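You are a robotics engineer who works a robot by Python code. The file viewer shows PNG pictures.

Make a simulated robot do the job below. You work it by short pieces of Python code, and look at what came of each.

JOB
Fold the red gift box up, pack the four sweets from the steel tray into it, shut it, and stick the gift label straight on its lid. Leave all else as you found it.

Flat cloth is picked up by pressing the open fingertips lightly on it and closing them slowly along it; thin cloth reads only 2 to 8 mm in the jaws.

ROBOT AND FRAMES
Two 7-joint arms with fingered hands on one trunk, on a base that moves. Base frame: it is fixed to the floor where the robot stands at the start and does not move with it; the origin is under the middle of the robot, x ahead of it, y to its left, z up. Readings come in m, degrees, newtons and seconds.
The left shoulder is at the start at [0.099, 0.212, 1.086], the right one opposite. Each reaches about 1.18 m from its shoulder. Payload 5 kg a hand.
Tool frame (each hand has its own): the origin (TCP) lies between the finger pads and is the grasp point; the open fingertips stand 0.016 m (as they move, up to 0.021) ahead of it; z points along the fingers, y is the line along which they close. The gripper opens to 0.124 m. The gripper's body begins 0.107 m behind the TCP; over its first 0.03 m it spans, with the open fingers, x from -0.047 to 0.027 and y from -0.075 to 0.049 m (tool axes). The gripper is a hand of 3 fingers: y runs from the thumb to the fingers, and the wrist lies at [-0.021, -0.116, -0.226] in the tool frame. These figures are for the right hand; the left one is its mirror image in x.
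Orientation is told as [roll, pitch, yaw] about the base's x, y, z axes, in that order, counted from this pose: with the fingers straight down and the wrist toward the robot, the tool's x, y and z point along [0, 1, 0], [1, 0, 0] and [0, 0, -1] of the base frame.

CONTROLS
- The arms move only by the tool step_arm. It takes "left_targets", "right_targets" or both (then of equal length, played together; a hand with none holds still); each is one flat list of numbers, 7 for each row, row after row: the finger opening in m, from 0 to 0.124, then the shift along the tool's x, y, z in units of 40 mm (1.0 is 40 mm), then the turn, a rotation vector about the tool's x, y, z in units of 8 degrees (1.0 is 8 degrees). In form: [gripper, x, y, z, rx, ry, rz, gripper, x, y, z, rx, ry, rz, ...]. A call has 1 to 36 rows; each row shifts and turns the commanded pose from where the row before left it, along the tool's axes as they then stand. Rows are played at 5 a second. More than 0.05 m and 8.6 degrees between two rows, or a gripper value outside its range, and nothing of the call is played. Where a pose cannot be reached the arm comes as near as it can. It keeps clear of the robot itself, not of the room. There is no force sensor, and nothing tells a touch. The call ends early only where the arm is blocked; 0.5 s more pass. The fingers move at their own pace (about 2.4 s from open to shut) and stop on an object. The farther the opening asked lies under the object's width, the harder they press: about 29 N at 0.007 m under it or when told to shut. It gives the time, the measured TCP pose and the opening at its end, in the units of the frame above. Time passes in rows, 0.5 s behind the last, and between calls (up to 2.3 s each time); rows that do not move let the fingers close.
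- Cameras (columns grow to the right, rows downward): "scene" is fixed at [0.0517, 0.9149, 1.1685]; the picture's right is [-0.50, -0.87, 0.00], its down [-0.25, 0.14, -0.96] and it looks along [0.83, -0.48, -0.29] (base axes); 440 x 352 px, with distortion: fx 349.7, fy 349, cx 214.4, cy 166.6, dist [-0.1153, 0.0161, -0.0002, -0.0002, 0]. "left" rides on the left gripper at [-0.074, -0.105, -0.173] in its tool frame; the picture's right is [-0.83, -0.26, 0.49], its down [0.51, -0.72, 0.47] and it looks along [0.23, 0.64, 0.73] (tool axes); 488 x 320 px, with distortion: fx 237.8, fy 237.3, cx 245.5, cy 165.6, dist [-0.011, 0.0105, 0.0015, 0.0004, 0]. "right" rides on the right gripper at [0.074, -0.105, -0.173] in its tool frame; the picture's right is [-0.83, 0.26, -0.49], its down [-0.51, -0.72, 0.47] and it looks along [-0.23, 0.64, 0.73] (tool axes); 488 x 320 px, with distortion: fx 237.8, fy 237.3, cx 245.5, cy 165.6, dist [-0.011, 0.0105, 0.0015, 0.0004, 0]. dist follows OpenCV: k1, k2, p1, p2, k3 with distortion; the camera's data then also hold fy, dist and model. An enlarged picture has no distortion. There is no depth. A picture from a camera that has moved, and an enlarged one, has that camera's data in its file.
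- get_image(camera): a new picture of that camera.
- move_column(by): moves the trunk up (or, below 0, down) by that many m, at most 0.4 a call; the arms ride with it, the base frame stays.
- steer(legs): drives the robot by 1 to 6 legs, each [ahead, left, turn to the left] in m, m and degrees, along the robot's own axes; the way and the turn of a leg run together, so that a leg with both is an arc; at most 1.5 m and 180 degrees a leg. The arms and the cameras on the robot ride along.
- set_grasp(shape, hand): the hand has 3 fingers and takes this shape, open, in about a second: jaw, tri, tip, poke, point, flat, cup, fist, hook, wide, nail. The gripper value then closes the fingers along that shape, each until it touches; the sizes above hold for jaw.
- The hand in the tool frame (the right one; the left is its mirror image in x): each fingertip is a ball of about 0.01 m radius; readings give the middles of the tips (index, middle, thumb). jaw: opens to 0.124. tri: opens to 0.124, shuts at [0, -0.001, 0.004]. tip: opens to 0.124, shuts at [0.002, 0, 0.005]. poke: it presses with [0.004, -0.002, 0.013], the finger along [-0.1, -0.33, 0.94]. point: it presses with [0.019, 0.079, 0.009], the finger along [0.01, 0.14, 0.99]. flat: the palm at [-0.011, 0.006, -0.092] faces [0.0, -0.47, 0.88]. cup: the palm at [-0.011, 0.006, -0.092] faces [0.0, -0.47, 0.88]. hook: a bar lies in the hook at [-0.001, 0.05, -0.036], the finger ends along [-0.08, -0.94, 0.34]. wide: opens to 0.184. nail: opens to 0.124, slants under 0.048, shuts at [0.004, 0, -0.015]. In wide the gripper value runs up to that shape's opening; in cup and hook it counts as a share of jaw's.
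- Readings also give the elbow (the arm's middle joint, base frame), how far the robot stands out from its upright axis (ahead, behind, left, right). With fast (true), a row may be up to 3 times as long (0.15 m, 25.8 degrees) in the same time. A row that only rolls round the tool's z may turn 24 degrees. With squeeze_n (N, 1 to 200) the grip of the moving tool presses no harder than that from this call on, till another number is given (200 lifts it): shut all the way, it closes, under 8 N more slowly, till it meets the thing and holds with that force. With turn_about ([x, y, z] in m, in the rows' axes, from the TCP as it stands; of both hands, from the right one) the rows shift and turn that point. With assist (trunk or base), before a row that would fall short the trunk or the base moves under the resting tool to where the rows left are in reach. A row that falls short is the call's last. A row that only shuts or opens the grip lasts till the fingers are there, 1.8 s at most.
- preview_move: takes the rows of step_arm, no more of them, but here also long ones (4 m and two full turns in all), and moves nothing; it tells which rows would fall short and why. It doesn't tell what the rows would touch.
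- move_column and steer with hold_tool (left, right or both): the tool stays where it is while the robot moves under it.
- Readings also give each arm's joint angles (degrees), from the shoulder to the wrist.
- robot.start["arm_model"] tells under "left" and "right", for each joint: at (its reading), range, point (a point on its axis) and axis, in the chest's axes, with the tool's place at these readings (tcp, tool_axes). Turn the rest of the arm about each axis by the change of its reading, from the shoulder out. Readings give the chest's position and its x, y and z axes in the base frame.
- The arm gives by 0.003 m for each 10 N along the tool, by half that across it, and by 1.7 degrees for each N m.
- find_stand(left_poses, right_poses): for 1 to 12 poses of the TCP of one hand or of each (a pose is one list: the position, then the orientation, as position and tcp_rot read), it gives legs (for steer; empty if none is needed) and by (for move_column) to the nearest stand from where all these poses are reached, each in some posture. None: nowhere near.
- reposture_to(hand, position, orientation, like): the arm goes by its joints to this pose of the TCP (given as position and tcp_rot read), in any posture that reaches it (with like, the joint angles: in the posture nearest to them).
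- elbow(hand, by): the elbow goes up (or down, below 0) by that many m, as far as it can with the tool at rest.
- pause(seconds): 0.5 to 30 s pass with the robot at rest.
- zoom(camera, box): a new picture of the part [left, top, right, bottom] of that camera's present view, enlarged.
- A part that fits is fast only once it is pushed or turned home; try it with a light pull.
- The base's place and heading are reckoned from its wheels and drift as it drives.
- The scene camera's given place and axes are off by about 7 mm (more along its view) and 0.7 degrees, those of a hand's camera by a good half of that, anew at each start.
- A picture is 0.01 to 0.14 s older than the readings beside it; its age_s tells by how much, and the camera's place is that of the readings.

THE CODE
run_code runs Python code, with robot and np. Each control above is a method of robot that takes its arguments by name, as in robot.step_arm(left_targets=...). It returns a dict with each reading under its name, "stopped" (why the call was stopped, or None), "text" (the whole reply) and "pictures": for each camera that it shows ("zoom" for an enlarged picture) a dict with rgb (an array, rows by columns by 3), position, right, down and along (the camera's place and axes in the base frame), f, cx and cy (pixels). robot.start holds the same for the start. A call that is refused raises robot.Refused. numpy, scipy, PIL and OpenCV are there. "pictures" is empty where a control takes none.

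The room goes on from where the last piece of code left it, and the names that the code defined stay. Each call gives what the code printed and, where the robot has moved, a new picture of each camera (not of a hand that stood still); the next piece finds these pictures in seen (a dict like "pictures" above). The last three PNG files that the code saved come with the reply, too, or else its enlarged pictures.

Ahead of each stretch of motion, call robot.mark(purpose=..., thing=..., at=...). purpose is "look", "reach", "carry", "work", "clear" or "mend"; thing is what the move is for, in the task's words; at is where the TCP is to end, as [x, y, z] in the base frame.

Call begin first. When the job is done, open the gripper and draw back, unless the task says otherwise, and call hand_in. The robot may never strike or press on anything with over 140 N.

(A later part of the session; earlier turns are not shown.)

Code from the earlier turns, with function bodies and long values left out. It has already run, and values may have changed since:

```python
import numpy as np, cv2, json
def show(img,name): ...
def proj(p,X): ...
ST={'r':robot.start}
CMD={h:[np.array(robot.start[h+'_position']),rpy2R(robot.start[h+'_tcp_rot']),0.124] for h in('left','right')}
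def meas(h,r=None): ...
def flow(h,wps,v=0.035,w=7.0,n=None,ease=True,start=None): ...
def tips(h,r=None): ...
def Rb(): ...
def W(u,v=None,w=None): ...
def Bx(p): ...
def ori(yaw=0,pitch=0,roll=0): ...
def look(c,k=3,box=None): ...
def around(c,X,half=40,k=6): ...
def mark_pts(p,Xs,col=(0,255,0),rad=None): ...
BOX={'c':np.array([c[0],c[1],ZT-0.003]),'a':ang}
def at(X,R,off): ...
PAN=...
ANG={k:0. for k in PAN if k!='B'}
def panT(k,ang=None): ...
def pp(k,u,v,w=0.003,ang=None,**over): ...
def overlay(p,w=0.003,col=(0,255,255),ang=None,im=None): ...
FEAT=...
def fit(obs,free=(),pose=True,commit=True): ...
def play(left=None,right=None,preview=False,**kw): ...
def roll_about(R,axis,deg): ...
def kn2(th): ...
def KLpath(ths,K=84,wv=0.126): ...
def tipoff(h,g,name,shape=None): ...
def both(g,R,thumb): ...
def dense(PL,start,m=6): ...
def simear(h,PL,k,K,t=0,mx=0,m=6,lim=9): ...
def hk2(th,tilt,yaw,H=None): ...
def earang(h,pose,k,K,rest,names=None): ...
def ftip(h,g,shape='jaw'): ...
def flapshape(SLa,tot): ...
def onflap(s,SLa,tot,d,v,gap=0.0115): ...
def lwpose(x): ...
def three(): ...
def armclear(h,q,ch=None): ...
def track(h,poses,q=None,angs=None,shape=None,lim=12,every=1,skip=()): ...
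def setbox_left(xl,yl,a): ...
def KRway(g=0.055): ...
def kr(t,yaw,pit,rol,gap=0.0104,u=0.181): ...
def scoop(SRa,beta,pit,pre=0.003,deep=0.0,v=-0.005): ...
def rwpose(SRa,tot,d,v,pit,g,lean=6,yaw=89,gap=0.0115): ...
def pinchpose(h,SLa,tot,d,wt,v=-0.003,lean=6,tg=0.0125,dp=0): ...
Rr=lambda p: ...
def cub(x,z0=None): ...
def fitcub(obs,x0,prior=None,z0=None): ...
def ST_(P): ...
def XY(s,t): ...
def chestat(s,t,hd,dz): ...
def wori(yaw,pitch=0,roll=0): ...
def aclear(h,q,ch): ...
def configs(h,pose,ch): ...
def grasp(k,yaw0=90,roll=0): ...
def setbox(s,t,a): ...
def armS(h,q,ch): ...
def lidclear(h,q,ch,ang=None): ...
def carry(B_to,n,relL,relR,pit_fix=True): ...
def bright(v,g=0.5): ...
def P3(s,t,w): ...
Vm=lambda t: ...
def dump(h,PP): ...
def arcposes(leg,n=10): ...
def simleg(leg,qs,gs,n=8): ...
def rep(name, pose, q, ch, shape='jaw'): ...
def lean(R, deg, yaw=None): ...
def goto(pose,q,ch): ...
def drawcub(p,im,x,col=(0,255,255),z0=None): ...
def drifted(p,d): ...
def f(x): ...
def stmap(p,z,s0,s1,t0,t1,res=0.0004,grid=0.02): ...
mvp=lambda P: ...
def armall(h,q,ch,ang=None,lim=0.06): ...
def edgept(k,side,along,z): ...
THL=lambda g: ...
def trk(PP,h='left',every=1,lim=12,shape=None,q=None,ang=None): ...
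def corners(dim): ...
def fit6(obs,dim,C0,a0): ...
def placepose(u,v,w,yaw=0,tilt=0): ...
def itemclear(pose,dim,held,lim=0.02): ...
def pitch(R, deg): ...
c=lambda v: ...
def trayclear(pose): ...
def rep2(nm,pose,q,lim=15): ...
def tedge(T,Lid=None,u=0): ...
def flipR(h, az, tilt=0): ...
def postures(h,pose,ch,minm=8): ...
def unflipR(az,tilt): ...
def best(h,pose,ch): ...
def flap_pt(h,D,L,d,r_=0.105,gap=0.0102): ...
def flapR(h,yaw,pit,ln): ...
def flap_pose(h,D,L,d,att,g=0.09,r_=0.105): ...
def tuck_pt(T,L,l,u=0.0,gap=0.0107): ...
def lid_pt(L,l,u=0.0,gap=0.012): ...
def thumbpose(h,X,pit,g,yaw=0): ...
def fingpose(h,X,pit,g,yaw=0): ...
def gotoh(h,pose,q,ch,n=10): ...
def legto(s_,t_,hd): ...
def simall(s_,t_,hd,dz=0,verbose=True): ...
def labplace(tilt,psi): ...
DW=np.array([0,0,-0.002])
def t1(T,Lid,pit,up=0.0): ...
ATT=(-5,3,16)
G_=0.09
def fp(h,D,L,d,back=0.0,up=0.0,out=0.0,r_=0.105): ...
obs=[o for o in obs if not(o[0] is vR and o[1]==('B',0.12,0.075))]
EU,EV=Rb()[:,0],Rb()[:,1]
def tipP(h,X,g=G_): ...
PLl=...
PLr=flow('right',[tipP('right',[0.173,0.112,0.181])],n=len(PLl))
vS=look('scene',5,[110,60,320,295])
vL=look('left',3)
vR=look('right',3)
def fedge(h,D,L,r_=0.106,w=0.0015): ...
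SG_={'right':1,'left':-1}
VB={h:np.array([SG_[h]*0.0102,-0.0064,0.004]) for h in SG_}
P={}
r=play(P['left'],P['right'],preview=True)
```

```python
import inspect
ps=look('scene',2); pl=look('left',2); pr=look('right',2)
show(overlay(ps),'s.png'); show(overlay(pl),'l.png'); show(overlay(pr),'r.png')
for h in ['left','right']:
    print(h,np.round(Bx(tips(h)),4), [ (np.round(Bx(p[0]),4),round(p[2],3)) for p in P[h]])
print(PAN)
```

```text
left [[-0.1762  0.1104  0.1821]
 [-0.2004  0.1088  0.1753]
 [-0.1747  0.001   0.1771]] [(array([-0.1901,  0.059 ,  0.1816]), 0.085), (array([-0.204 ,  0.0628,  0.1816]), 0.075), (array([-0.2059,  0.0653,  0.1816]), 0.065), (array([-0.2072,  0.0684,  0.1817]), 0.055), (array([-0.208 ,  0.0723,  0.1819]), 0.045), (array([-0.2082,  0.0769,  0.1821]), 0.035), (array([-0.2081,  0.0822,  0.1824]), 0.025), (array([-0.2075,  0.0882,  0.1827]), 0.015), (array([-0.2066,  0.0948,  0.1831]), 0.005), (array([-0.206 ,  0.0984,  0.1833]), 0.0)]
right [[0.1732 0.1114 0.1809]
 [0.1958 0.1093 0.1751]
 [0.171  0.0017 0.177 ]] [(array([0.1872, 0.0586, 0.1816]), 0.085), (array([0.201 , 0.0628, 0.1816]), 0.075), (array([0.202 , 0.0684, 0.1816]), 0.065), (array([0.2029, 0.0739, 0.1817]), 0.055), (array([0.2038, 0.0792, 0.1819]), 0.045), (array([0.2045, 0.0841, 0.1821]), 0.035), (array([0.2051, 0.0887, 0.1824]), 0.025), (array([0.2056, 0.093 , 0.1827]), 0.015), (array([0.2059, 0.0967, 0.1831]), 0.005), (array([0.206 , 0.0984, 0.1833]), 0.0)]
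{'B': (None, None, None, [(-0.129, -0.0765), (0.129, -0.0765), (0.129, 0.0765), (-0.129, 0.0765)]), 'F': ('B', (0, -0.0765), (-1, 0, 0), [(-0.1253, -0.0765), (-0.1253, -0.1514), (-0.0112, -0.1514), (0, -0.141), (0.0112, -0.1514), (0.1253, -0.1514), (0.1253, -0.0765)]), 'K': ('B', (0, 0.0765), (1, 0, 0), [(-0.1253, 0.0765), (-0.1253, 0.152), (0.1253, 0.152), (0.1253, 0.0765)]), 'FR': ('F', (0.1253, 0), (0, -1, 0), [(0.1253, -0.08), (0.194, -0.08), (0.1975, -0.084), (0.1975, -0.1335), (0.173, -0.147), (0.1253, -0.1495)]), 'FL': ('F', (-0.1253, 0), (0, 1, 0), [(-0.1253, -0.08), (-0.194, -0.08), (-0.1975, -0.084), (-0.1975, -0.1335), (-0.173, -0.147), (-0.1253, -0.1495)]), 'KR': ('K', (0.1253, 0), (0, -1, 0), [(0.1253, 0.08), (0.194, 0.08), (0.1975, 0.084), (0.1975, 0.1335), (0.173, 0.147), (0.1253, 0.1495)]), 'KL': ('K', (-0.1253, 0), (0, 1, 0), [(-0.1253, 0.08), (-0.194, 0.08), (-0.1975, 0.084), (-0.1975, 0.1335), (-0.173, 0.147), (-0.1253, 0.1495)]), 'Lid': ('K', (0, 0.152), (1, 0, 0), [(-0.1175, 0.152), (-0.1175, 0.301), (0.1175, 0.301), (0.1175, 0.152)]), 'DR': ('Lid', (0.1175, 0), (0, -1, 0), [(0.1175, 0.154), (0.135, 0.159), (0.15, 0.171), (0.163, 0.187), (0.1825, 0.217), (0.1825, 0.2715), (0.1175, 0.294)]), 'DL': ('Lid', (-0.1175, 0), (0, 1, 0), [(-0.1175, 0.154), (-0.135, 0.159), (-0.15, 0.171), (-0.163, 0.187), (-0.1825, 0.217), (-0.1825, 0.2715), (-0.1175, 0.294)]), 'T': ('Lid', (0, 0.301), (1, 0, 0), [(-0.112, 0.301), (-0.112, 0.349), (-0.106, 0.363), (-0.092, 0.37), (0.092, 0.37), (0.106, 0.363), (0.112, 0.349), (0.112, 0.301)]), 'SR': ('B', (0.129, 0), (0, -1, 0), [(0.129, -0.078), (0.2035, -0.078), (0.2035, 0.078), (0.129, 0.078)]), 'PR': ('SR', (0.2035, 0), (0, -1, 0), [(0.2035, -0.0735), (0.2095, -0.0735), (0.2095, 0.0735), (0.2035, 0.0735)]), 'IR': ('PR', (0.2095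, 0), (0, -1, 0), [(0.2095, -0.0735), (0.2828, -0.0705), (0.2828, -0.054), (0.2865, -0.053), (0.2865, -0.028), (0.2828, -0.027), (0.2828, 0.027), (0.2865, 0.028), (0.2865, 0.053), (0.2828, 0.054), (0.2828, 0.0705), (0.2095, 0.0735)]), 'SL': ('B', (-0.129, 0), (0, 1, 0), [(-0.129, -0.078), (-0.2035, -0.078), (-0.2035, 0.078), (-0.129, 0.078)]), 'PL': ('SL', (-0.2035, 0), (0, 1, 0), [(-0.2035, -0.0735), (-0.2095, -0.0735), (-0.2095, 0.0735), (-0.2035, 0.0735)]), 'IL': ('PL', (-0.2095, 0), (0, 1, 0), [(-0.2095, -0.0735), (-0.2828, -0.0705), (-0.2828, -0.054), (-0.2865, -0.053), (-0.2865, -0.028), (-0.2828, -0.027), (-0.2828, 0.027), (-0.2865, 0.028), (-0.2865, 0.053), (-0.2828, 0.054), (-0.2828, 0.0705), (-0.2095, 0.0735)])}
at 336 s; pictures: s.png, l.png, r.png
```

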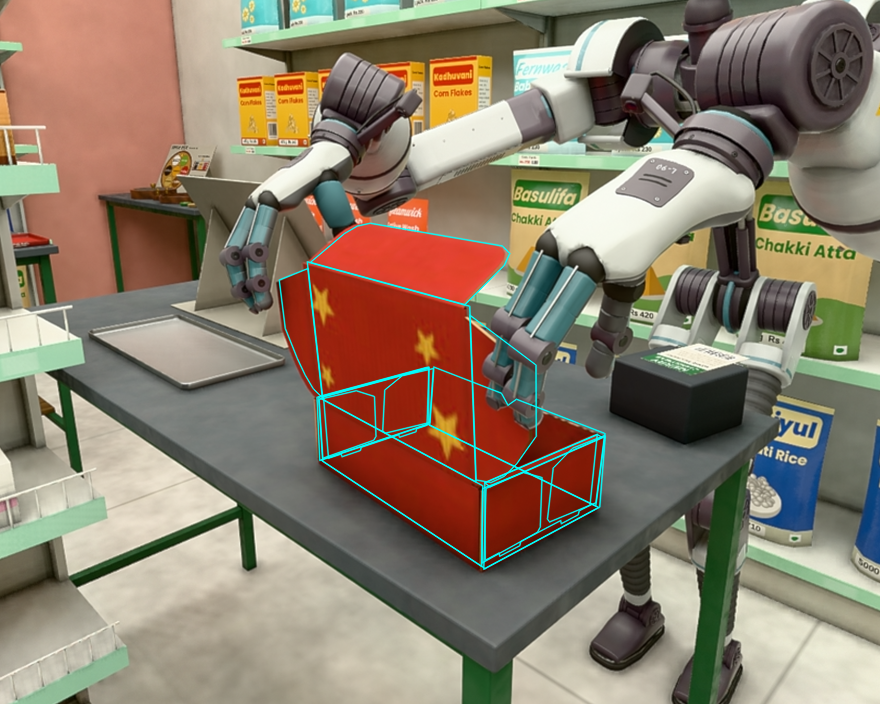

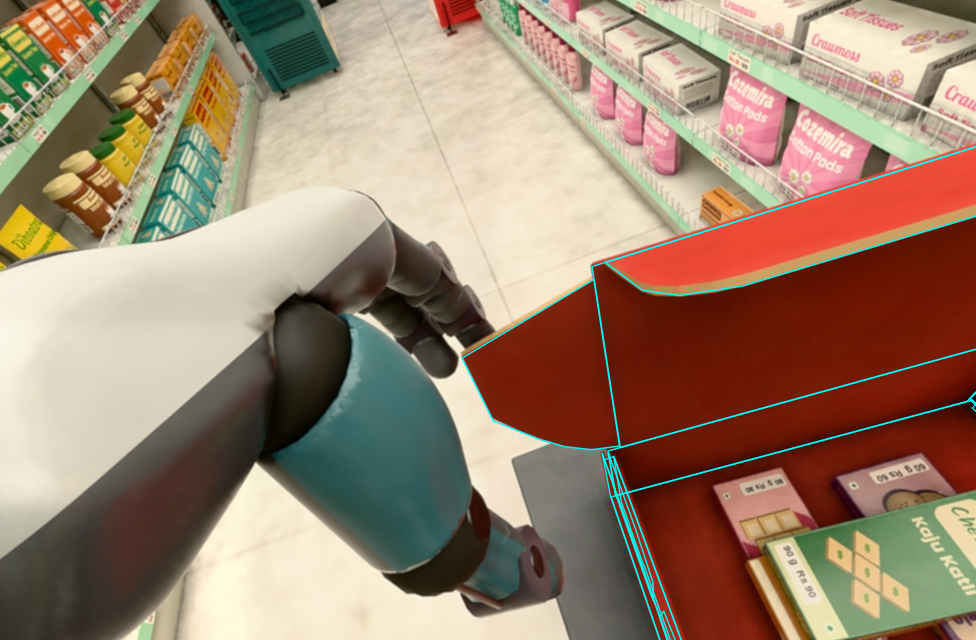

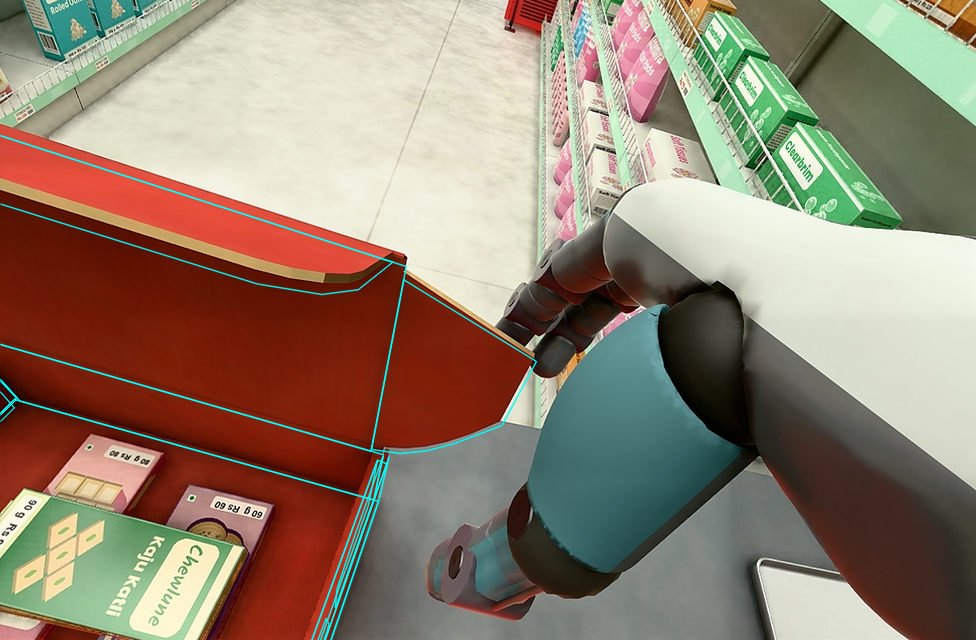

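```python
robot.mark(purpose='reach',thing='dust flaps of the gift box lid',at=[float(x) for x in P['right'][-1][0]])
r=play(P['left'],P['right'],squeeze_n=10)
for h in ['left','right']:
    print(h,np.round(Bx(meas(h)[0]),4),np.round(Bx(tips(h)),4), r[h+'_fingertips'], 'edge',np.round(fedge(h,0,-3),4))
vl=around('left',W(fedge('left',0,-3)),60,6); vr=around('right',W(fedge('right',0,-3)),60,6)
show(overlay(vl),'l.png'); show(overlay(vr),'r.png')
vs=around('scene',W(0,0.05,0.13),110,4); show(overlay(vs),'s.png')
```

```text
t=338.3 stopped: None
  left [0.4076 0.6154 1.0036] rot [-15.9, -1.6, 105.3] w 0.0 err mm [-0.1 -0.   1.2] deg 0.2 elbow [0.3843, 0.0601, 1.0651] q [85.3, 35.0, -34.3, 71.1, 54.1, -70.8, 21.0]
  right [0.8135 0.6848 1.0015] rot [16.0, -1.6, 94.0] w 0.0 err mm [-0.2 -0.7 -0.9] deg 0.2 elbow [1.2583, 0.3255, 1.0937] q [92.3, 32.2, -57.0, 86.4, 43.4, -73.2, 61.2]
left [-0.2061  0.0984  0.1845] [[-0.198   0.107   0.182 ]
 [-0.22    0.1043  0.1757]
 [-0.2041  0.0905  0.18  ]] [[-0.0078, 0.0077, 0.005], [0.0152, 0.0069, 0.005], [-0.0001, -0.0082, 0.0044]] edge [-0.1825  0.0872  0.1821]
right [0.2057 0.0978 0.1824] [[0.1974 0.1057 0.1805]
 [0.221  0.1029 0.1737]
 [0.2032 0.0878 0.1792]] [[0.0081, 0.007, 0.0045], [-0.0166, 0.0064, 0.0045], [0.0006, -0.0102, 0.0032]] edge [0.1825 0.0872 0.1821]
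at 338 s; pictures: scene, right, left, l.png, r.png, s.png
```

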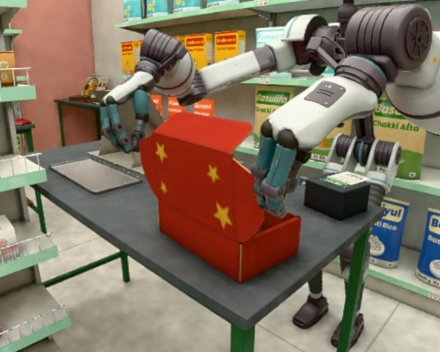

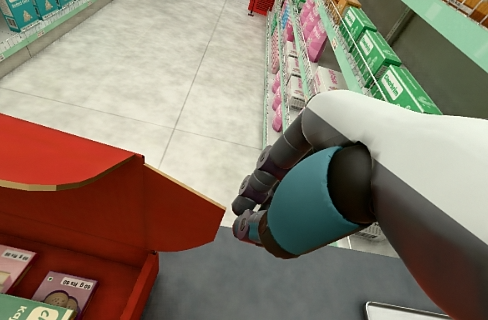

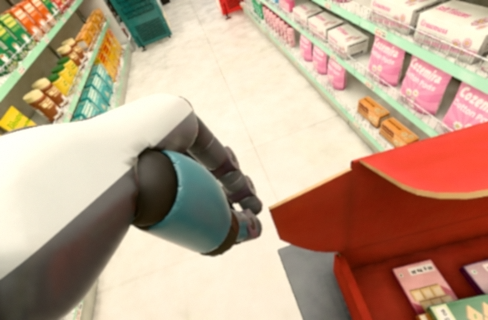

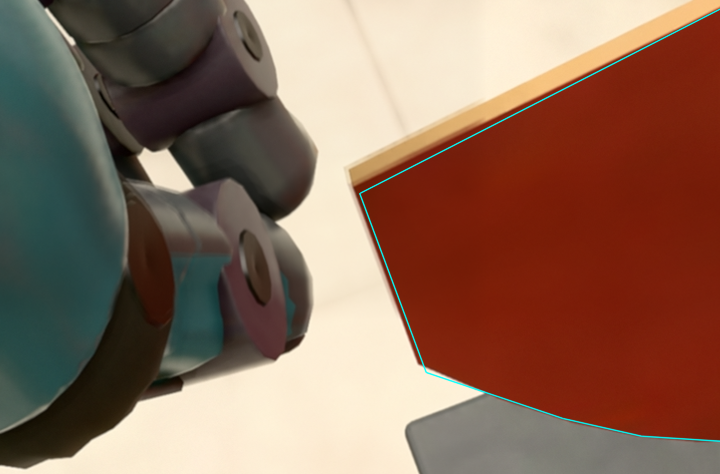

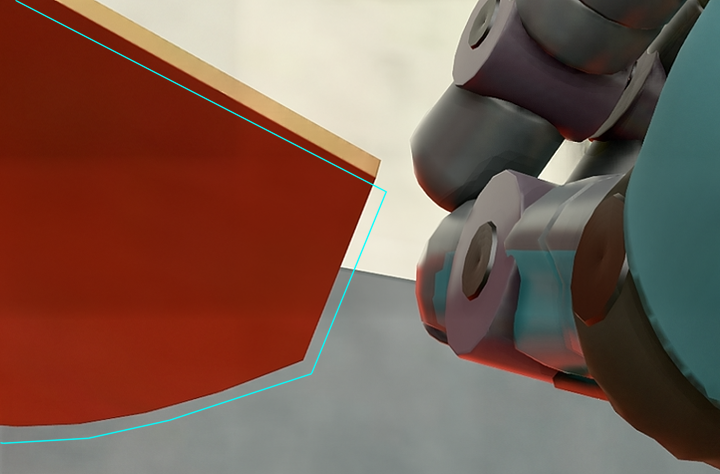

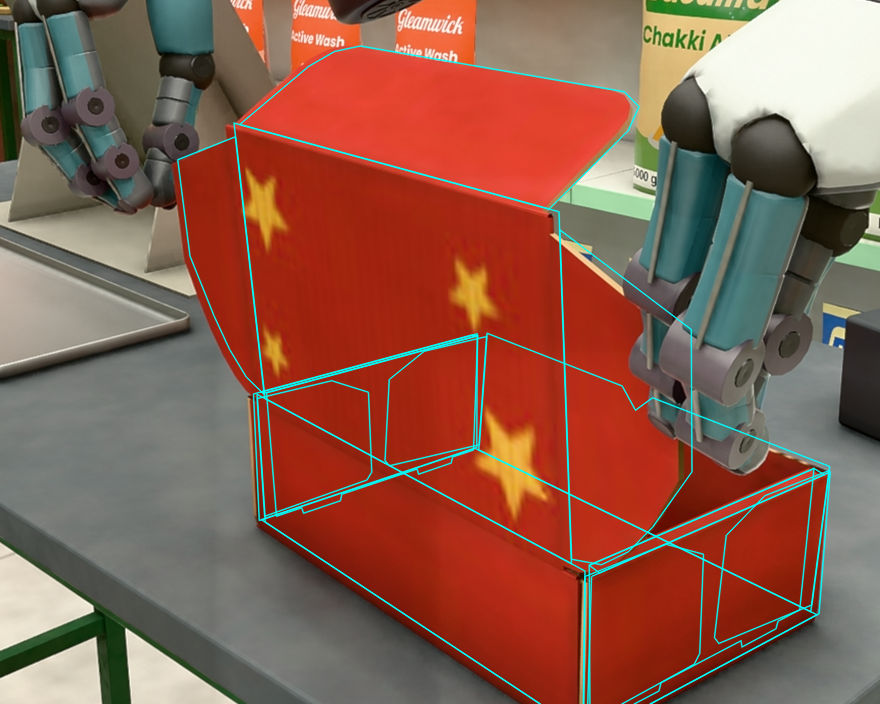

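```python
def tipov(v,h,im=None,rad=0.01):
    im=v['rgb'].copy() if im is None else im
    for X in tips(h):
        uv=proj(v,X); d=(X-v['position'])@v['along']
        cv2.circle(im,tuple(map(int,np.round(uv))),int(v['f']*rad/d),(0,255,0),1,cv2.LINE_AA)
    return im
show(tipov(vl,'left',overlay(vl)),'l.png'); show(tipov(vr,'right',overlay(vr)),'r.png')
vs2=around('scene',W(0.19,0.09,0.18),36,6); vs3=around('scene',W(-0.19,0.09,0.18),36,6)
show(np.hstack([tipov(vs2,'right',overlay(vs2)),tipov(vs3,'left',overlay(vs3))]),'s.png')
```

```text
at 338 s; pictures: l.png, r.png, s.png
```

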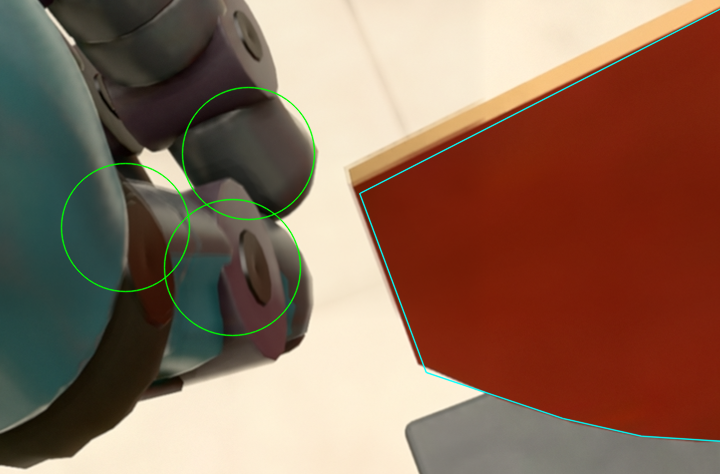

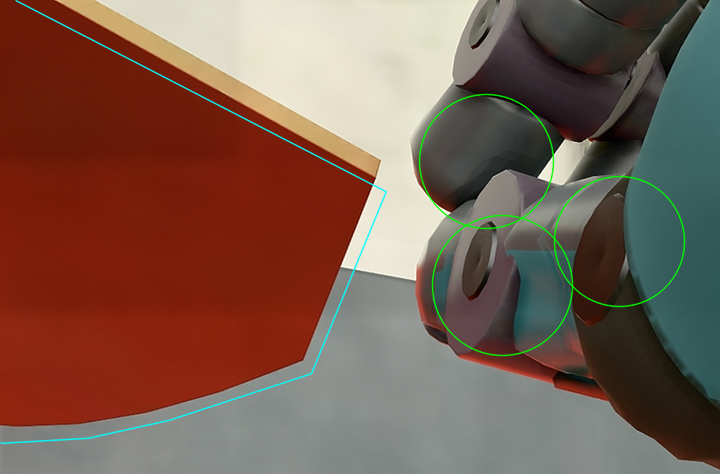

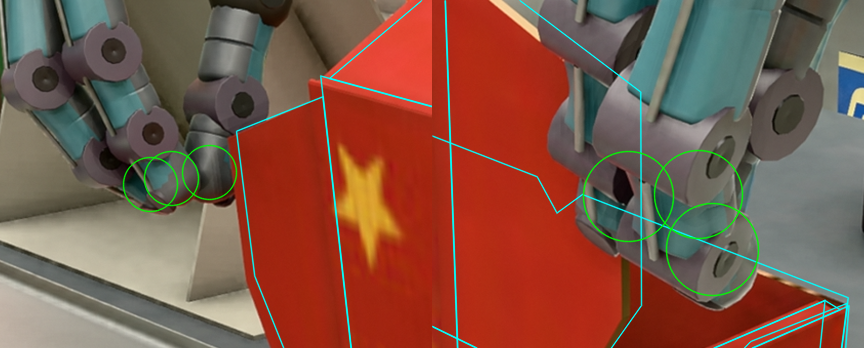

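```python
GR0={'left':np.array([-0.1927,0.0968,0.181]),'right':np.array([0.1926,0.0953,0.180])}
C0={h:(CMD[h][0].copy(),CMD[h][1].copy()) for h in GR0}
def gpose(h,D,L,inw=0.0,back=0.0,up=0.0):
    X=fedge(h,D,L)+[-SG_[h]*inw,back,up]
    return (C0[h][0]+Rb()@(X-GR0[h]),C0[h][1],0.0)
seq=[(0,-3,0.0,0.001),(2,-1,0.0005,0),(5,1.5,0.001,0),(9,2.5,0.001,0),(14,3,0.001,0),(20,3,0.001,0),(26,3,0.001,0),(32,3,0.001,0)]
P={h:[( (CMD[h][0]+gpose(h,*seq[0])[0])/2,C0[h][1],0.0)]+[gpose(h,*s) for s in seq] for h in GR0}
for h in P: print([np.round(Bx(p[0])*1000).astype(int).tolist() for p in P[h]])
trk(P['left'],'left',4); trk(P['right'],'right',4)
play(P['left'],P['right'],preview=True)
```

```text
[[-201, 94, 184], [-196, 90, 184], [-195, 83, 185], [-195, 75, 185], [-194, 68, 185], [-193, 62, 184], [-191, 55, 184], [-189, 49, 184], [-186, 43, 184]]
[[201, 95, 184], [196, 91, 185], [195, 84, 186], [195, 76, 186], [194, 70, 186], [193, 63, 185], [191, 57, 185], [189, 51, 185], [186, 45, 185]]
0 [-0.026  0.511  0.184] 0.0  [ 85  35 -34  72  54 -71  22] 43 arm {} {'DL': (5, 'thtip')}
4 [-0.021  0.485  0.185] 0.0  [ 82  37 -34  78  54 -72  25] 42 arm {} {'DL': (-6, 'idx3')}
8 [-0.015  0.459  0.184] 0.0  [ 80  39 -33  84  54 -73  28] 41 arm {} {'DL': (4, 'idx2')}
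0 [0.375 0.476 0.184] 0.0  [ 92  32 -57  87  43 -74  61] 41 arm {'sign': 36} {'DR': (5, 'thtip')}
4 [0.366 0.451 0.186] 0.0  [ 92  33 -57  91  43 -76  64] 39 arm {'sign': 44} {'DR': (-6, 'idx3')}
8 [0.355 0.427 0.185] 0.0  [ 91  34 -57  95  42 -77  67] 37 arm {} {'DR': (3, 'idx2')}
9 rows; every row is in reach
left fingertips at the last pose, as now bent (base frame): [[0.444, 0.576, 1.001], [0.423, 0.568, 0.994], [0.441, 0.557, 0.999]]
right fingertips at the last pose, as now bent (base frame): [[0.793, 0.635, 1.001], [0.816, 0.636, 0.995], [0.802, 0.62, 1.0]]
at 338 s; pictures: scene
```

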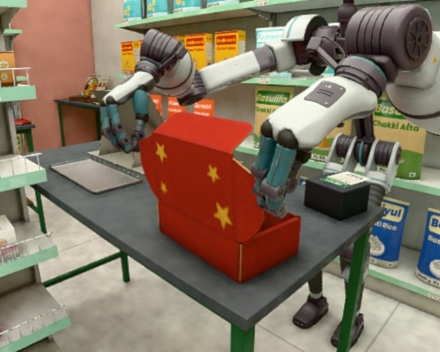

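```python
robot.mark(purpose='work',thing='fold the dust flaps of the gift box lid',at=[float(x) for x in P['right'][-1][0]])
r=play(P['left'],P['right'])
A=dict(ANG); A.update(DL=32,DR=32,Lid=3)
for h in ['left','right']:
    print(h,np.round(Bx(meas(h)[0]),4),np.round(Bx(tips(h)),4), 'edge',np.round(fedge(h,32,3),4))
vl=look('left',2); vr=look('right',2)
show(overlay(vl,ang=A),'l.png'); show(overlay(vr,ang=A),'r.png')
vs=around('scene',W(0,0.05,0.13),110,4); show(overlay(vs,ang=A),'s.png')
```

```text
t=340.7 stopped: None
  left [0.4367 0.5636 1.0035] rot [-15.7, -1.8, 105.4] w 0.0 err mm [-0.5 -0.7  0.7] deg 0.4 elbow [0.3645, 0.0142, 1.0471] q [80.1, 39.9, -33.7, 84.0, 54.0, -72.9, 28.1]
  right [0.807  0.6294 1.0039] rot [16.0, -1.6, 93.9] w 0.0 err mm [4.  0.4 0.1] deg 0.3 elbow [1.2733, 0.3184, 1.0866] q [89.9, 33.9, -56.6, 95.7, 41.1, -77.8, 66.7]
left [-0.1863  0.0424  0.1844] [[-0.1757  0.0489  0.1818]
 [-0.2009  0.0475  0.1754]
 [-0.1872  0.0406  0.1812]] edge [-0.1734  0.0414  0.1814]
right [0.1898 0.0443 0.1848] [[0.1808 0.0484 0.1829]
 [0.203  0.0474 0.1766]
 [0.1914 0.0413 0.1827]] edge [0.1734 0.0414 0.1814]
at 343 s; pictures: scene, right, left, l.png, r.png, s.png
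```

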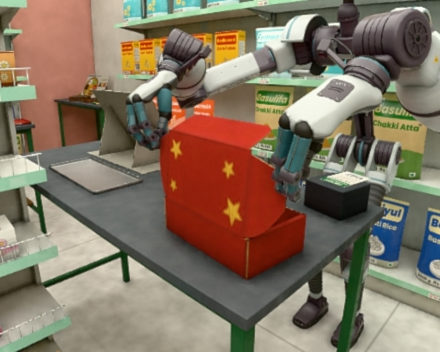

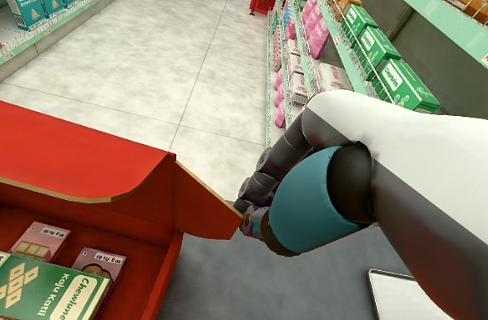

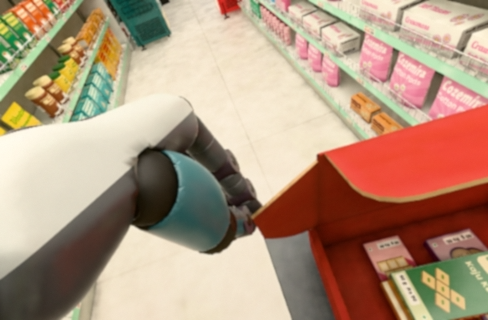

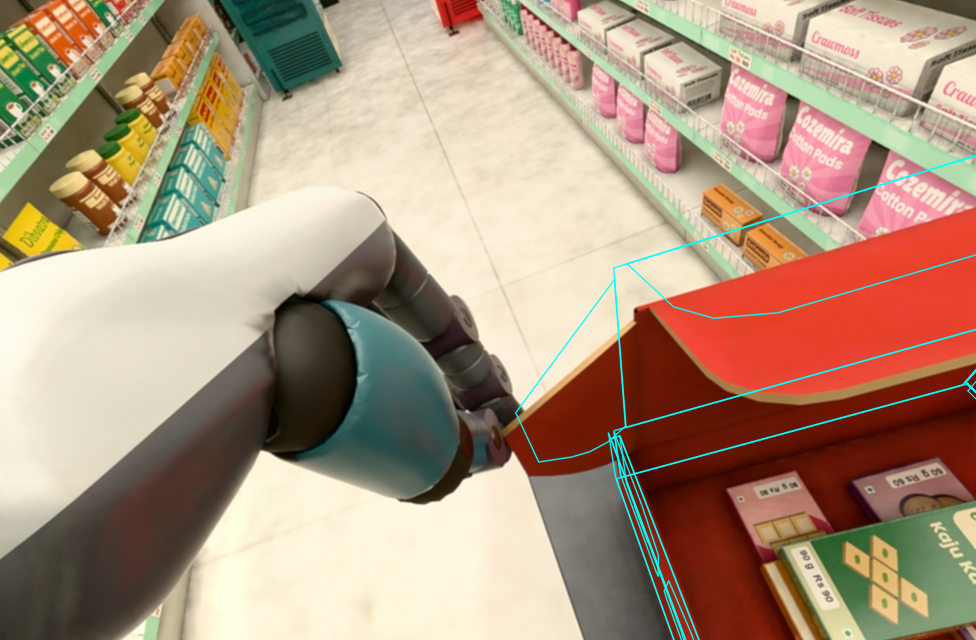

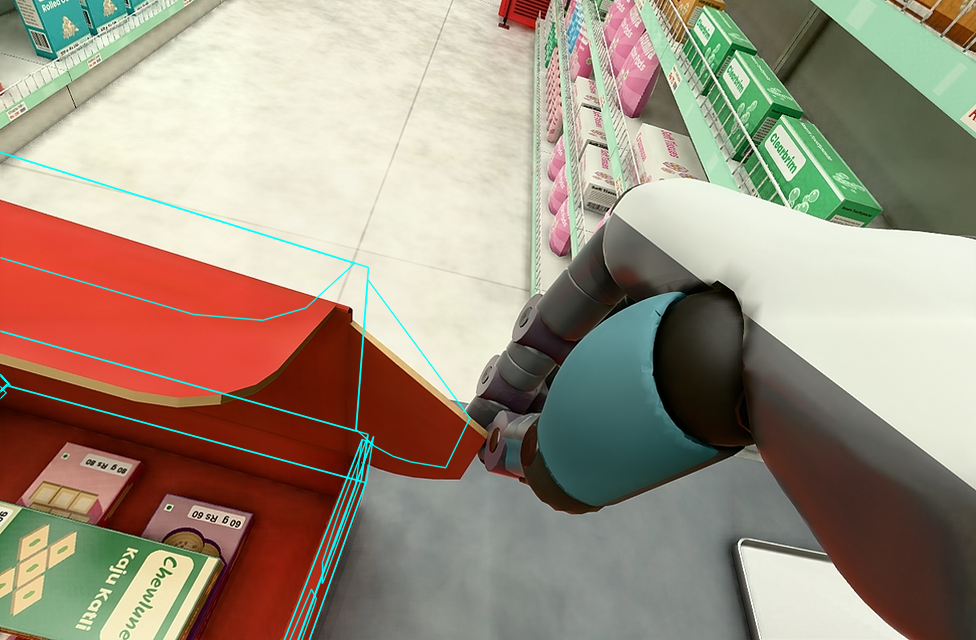

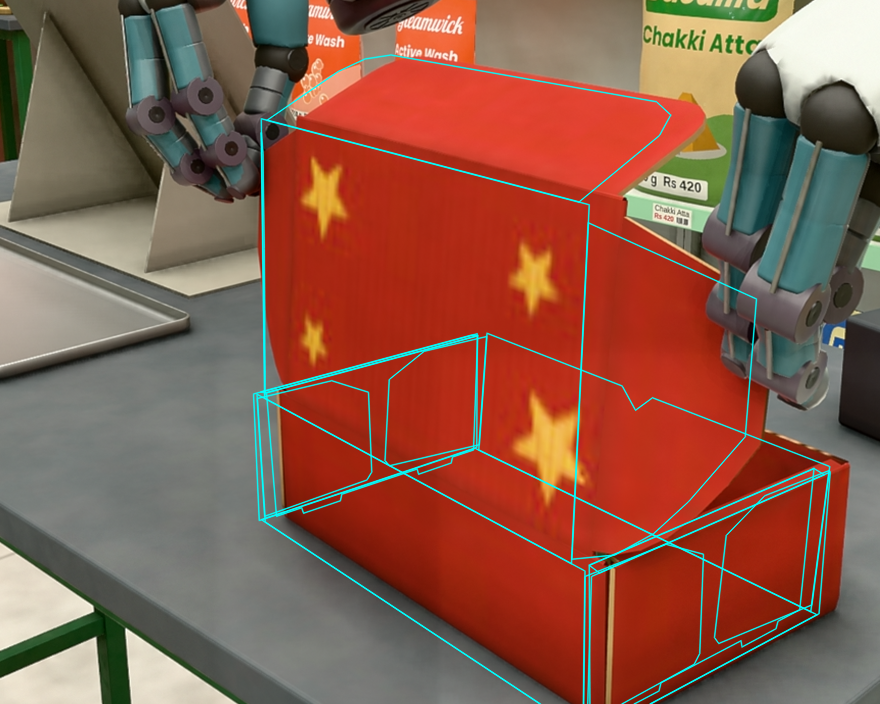

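```python
vs=around('scene',W(0,0.0,0.11),110,4); show(vs['rgb'],'s.png')
vl=look('left',4,[220,120,488,320]); vr=look('right',4,[0,120,268,320])
show(bright(vl['rgb']) if False else vl['rgb'],'l.png'); show(vr['rgb'],'r.png')
print(list(FEAT.items())[:60])
```

```text
[('sLB', ('B', -0.1219, 0.0405)), ('sLF', ('B', -0.1219, -0.0405)), ('sRB', ('B', 0.1219, 0.0405)), ('sRF', ('B', 0.1219, -0.0405)), ('FL', ('F', -0.1253, -0.1514)), ('FR', ('F', 0.1253, -0.1514)), ('nL', ('F', -0.0112, -0.1514)), ('nR', ('F', 0.0112, -0.1514)), ('ILB', ('IL', -0.2828, 0.0705)), ('ILF', ('IL', -0.2828, -0.0705)), ('IRB', ('IR', 0.2828, 0.0705)), ('IRF', ('IR', 0.2828, -0.0705)), ('DLc', ('DL', -0.1825, 0.2715)), ('DRc', ('DR', 0.1825, 0.2715)), ('DLb', ('DL', -0.1825, 0.217)), ('DRb', ('DR', 0.1825, 0.217)), ('eKL', ('KL', -0.1975, 0.1335)), ('eKR', ('KR', 0.1975, 0.1335)), ('eFL', ('FL', -0.1975, -0.1335)), ('eFR', ('FR', 0.1975, -0.1335)), ('eKL2', ('KL', -0.173, 0.147)), ('eKR2', ('KR', 0.173, 0.147)), ('eFL2', ('FL', -0.173, -0.147)), ('eFR2', ('FR', 0.173, -0.147)), ('eKL0', ('KL', -0.1965, 0.081)), ('eKR0', ('KR', 0.1965, 0.081)), ('eFL0', ('FL', -0.1965, -0.081)), ('eFR0', ('FR', 0.1965, -0.081)), ('KLt', ('K', -0.1253, 0.152)), ('KRt', ('K', 0.1253, 0.152)), ('LidL', ('Lid', -0.1175, 0.301)), ('LidR', ('Lid', 0.1175, 0.301)), ('TL', ('T', -0.106, 0.363)), ('TR', ('T', 0.106, 0.363)), ('SLB', ('SL', -0.2035, 0.078)), ('SLF', ('SL', -0.2035, -0.078)), ('SRB', ('SR', 0.2035, 0.078)), ('SRF', ('SR', 0.2035, -0.078))]
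at 347 s; pictures: s.png, l.png, r.png
```

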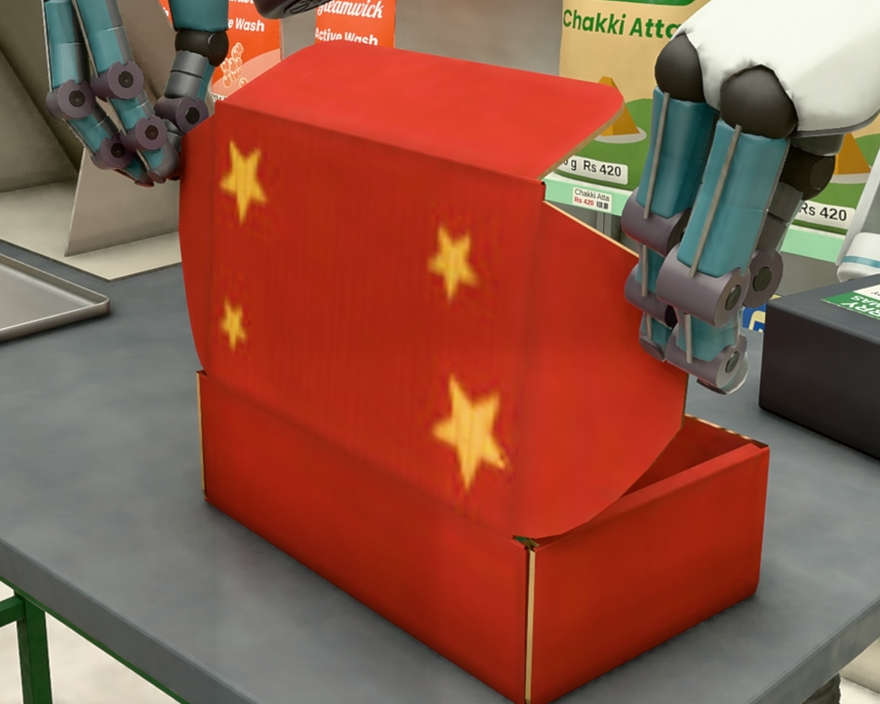

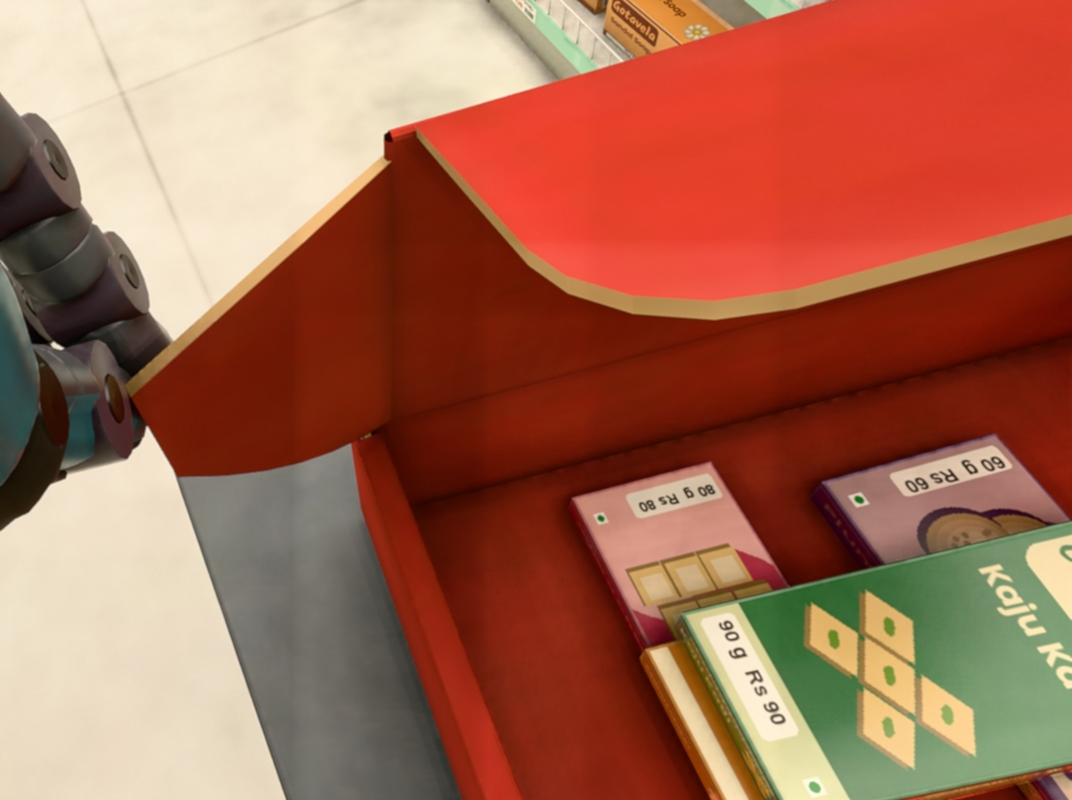

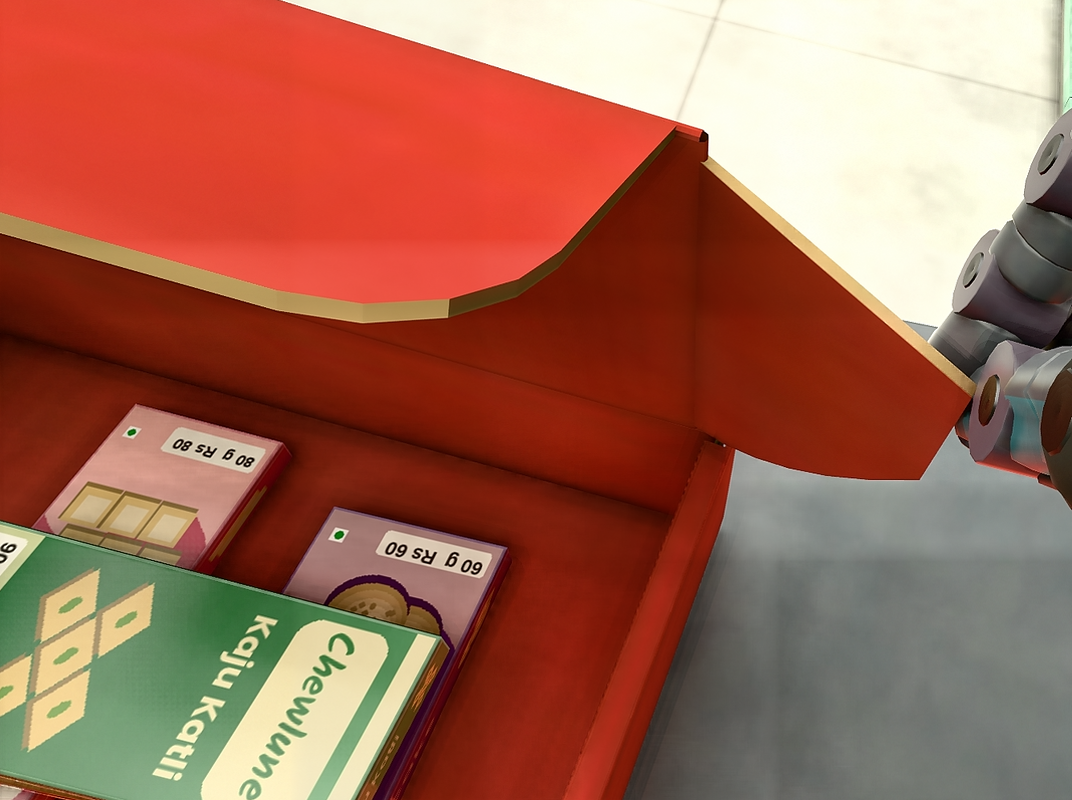

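```python
B_prev=(BOX['c'].copy(),BOX['a'])
ANG.update(DL=15,DR=15,Lid=4)
obs=[(vl,'DLc',131,396),(vl,'DLb',177,476),(vl,('DL',-0.1175,0.294),387,162),(vl,('B',-0.12,0.075),413,503),
(vr,'DRc',971,396),(vr,'DRb',920,479),(vr,('DR',0.1175,0.294),703,162),(vr,('B',0.12,0.075),672,514),
(vs,('B',0.129,0.078,0),205,500),(vs,('B',-0.1305,-0.078,0),756,594),(vs,('SL',-0.2035,-0.078,0),769,447),(vs,('Lid',-0.1175,0.301,0),542,183),(vs,('Lid',0.1175,0.301,0),215,105)]
fit(obs,free=('DL','DR','Lid'))
show(overlay(vl),'l.png'); show(overlay(vr),'r.png'); show(overlay(vs),'s.png')
for h in ['left','right']:
    k='DR' if h=='right' else 'DL'
    print(h,np.round(Bx(meas(h)[0]),4),np.round(Bx(tips(h)),4), 'edge',np.round(fedge(h,ANG[k],ANG['Lid']),4))
print(ST_(BOX['c']))
```

```text
box [0.6318 0.5379 0.8191] 9.69 moved(box frame) mm [  1.7 -16.1   0. ] {'DL': np.float64(19.0), 'DR': np.float64(16.9), 'Lid': np.float64(6.2)}
 res [ 2.   5.6  4.1 17.   0.1  4.8  4.6 15.2  3.4  0.8  3.5  1.5  5.4] nudge mm [array([ 3. ,  1.3, -0.5]), array([-1. , -0.7, -1.2]), array([-0.5, -0.1,  0.8])]
left [-0.188   0.0582  0.1844] [[-0.1774  0.0647  0.1818]
 [-0.2027  0.0632  0.1754]
 [-0.189   0.0564  0.1812]] edge [-0.1794  0.049   0.1803]
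right [0.1881 0.0607 0.1848] [[0.179  0.0648 0.1829]
 [0.2013 0.0638 0.1766]
 [0.1897 0.0577 0.1827]] edge [0.1801 0.0513 0.1805]
[0.1663 0.3829]
at 347 s; pictures: l.png, r.png, s.png
```

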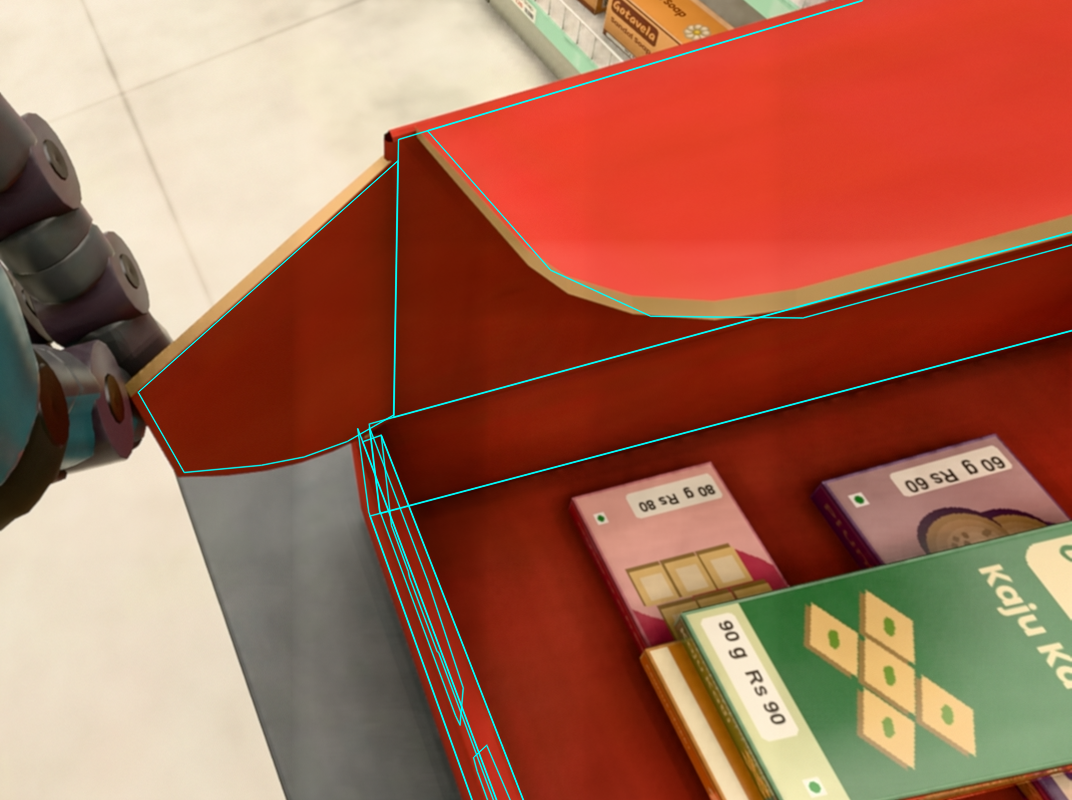

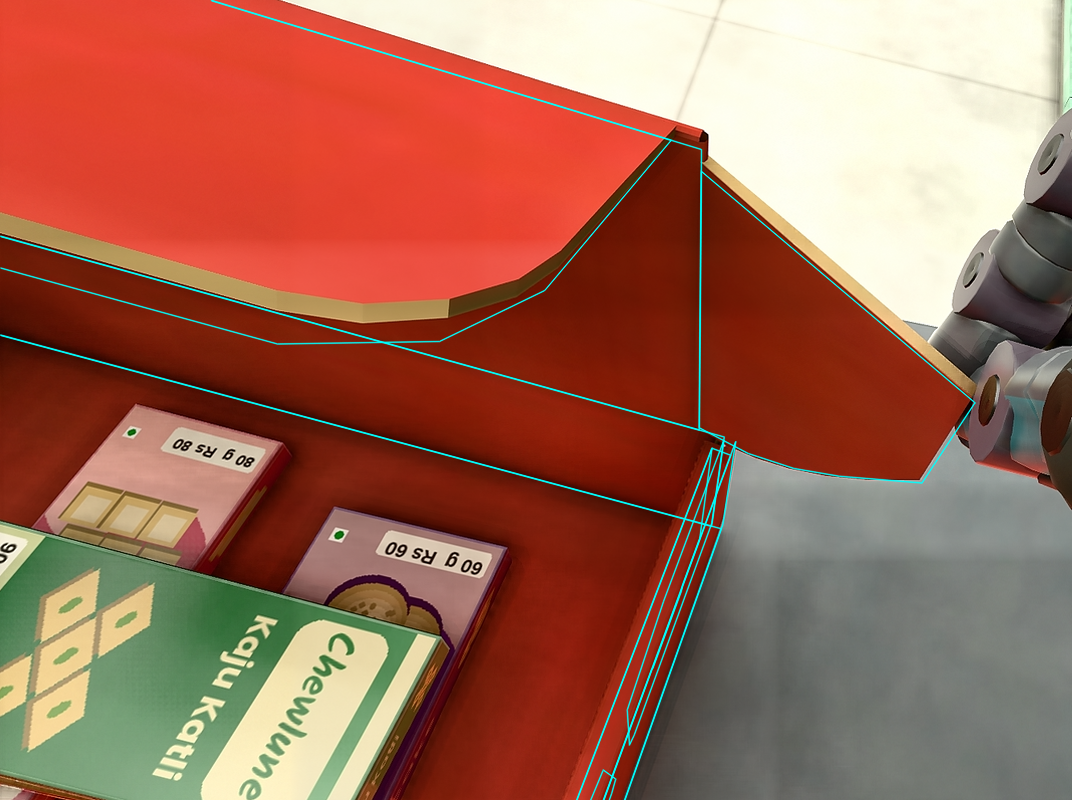

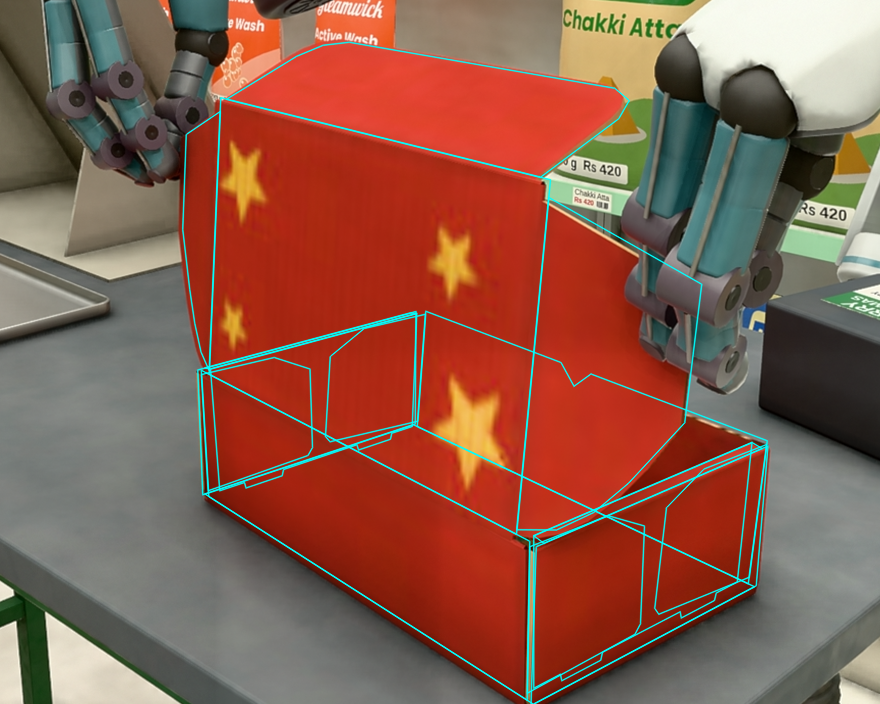

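```python
fit([o for o in obs if not (isinstance(o[1],tuple) and abs(o[1][1])==0.12)],free=('DL','DR','Lid'))
EU=Rb()[:,0]; EV=Rb()[:,1]
KD={'left':'DL','right':'DR'}
EO={};IO={};TO={}
for h in KD:
    p,R=meas(h); EO[h]=R.T@(W(fedge(h,ANG[KD[h]],ANG['Lid']))-p); T_=np.array(ST['r'][h+'_fingertips']); IO[h]=T_[0]; TO[h]=T_[2]
    print(h,'edge in tool',np.round(EO[h],4),T_, 'cmd-meas',np.round((CMD[h][0]-p)@Rb(),4))
def hR(h,yaw,pit=3,ln=16):
    sg=SG_[h]; return roll_about(ori(sg*yaw,pit),[0,1,0],sg*ln)
def faceh(h,X,D,L):
    k=KD[h]; a=dict(ANG); a.update({k:D,'Lid':L}); T=panT(k,a); q=T[:3,:3].T@(X-DW-T[:3,3]); return -q[2],SG_[h]*q[0]-0.1175,q[1]-0.152
for h in KD:
  print(h)
  for D,L,yaw in [(ANG[KD[h]],ANG['Lid'],-5),(25,4,-9),(32,3,-14),(40,3,-20),(48,2,-25),(56,2,-28),(64,1,-28)]:
    R=hR(h,yaw); p=W(fedge(h,D,L))-R@EO[h]
    print(round(D),np.round(Bx(p),4),'idx',np.round(faceh(h,Bx(p+R@IO[h]),D,L),4),'th',np.round(faceh(h,Bx(p+R@TO[h]),D,L),4))
print([j['range'] for j in robot.start['arm_model']['right']['joints']] if 'joints' in robot.start['arm_model']['right'] else robot.start['arm_model']['right'])
```

```text
box [0.6317 0.5381 0.8191] 9.74 moved(box frame) mm [-0.1  0.3  0. ] {'DL': np.float64(19.6), 'DR': np.float64(17.8), 'Lid': np.float64(5.9)}
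 res [0.6 0.9 0.2 1.2 0.6 0.5 3.3 1.2 3.8 0.9 5.6] nudge mm [array([1.4, 0.5, 0.3]), array([ 0.4, -0.8, -0. ]), array([-0.4,  0.1,  0.8])]
left edge in tool [-0.0065 -0.0101  0.0056] [[-0.01    0.0053  0.0057]
 [ 0.016   0.0062  0.005 ]
 [ 0.0019 -0.0018  0.0027]] cmd-meas [ 0.0006  0.0007 -0.0007]
right edge in tool [ 0.006  -0.0104  0.0058] [[ 0.0085  0.0031  0.0045]
 [-0.0146  0.0042  0.0044]
 [-0.0024 -0.0029  0.0014]] cmd-meas [-0.004   0.0003 -0.0001]
left
20 [-0.1879  0.0581  0.1843] idx [0.0127 0.0579 0.106 ] th [0.0087 0.0715 0.1061]
25 [-0.1863  0.0554  0.1847] idx [0.0125 0.0575 0.1062] th [0.0089 0.0713 0.1062]
32 [-0.1834  0.0494  0.1849] idx [0.0122 0.057  0.1061] th [0.0091 0.0709 0.1062]
40 [-0.179   0.041   0.1844] idx [0.0118 0.0565 0.1056] th [0.0094 0.0704 0.1061]
48 [-0.1734  0.0353  0.1849] idx [0.0113 0.0558 0.1055] th [0.0096 0.0698 0.1061]
56 [-0.1667  0.029   0.1847] idx [0.0105 0.0547 0.1053] th [0.01   0.0688 0.1061]
64 [-0.1589  0.0262  0.1857] idx [0.0089 0.0531 0.1056] th [0.0104 0.0672 0.1061]
right
18 [0.1881 0.0603 0.1848] idx [0.0113 0.0601 0.1071] th [0.0078 0.0724 0.1076]
25 [0.186  0.0556 0.1851] idx [0.011  0.0594 0.1073] th [0.0082 0.0719 0.1077]
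32 [0.1831 0.0497 0.1851] idx [0.0107 0.0589 0.1072] th [0.0085 0.0715 0.1077]
40 [0.1787 0.0414 0.1847] idx [0.0105 0.0584 0.1069] th [0.0088 0.0711 0.1076]
48 [0.1731 0.0357 0.1852] idx [0.0101 0.0577 0.1068] th [0.0091 0.0705 0.1076]
56 [0.1664 0.0295 0.185 ] idx [0.0094 0.0567 0.1066] th [0.0096 0.0695 0.1076]
64 [0.1587 0.0266 0.1859] idx [0.0082 0.0553 0.1068] th [0.0101 0.0679 0.1076]
{'at': [123.14, 25.06, -55.1, 112.98, 60.01, -115.17, 69.78], 'range': [[-66.0, 170.0], [-23.0, 147.0], [-147.0, 147.0], [2.0, 144.0], [-164.0, 164.0], [-115.0, 115.0], [-172.0, 172.0]], 'point': [[0.02, -0.128, 0.0], [0.02, -0.2117, 0.0], [0.1289, -0.2725, 0.0711], [0.3821, -0.3877, 0.2609], [0.3622, -0.2712, 0.3464], [0.2672, -0.0162, 0.4733], [0.3198, -0.0162, 0.4574]], 'axis': [[0.0, -1.0, 0.0], [0.5467, 0.0, -0.8374], [0.7585, -0.4235, 0.4952], [-0.6513, -0.5183, 0.5543], [-0.3163, 0.8493, 0.4226], [0.2719, -0.3456, 0.8981], [0.9571, -0.0001, -0.2898]], 'slides': [False, False, False, False, False, False, False], 'tcp': [0.4937, 0.0051, 0.3595], 'tool_axes': [[0.0001, 1.0, 0.0], [0.8074, 0.0, 0.5899], [0.5899, -0.0001, -0.8074]]}
at 347 s; pictures: none, as the robot has not moved
```

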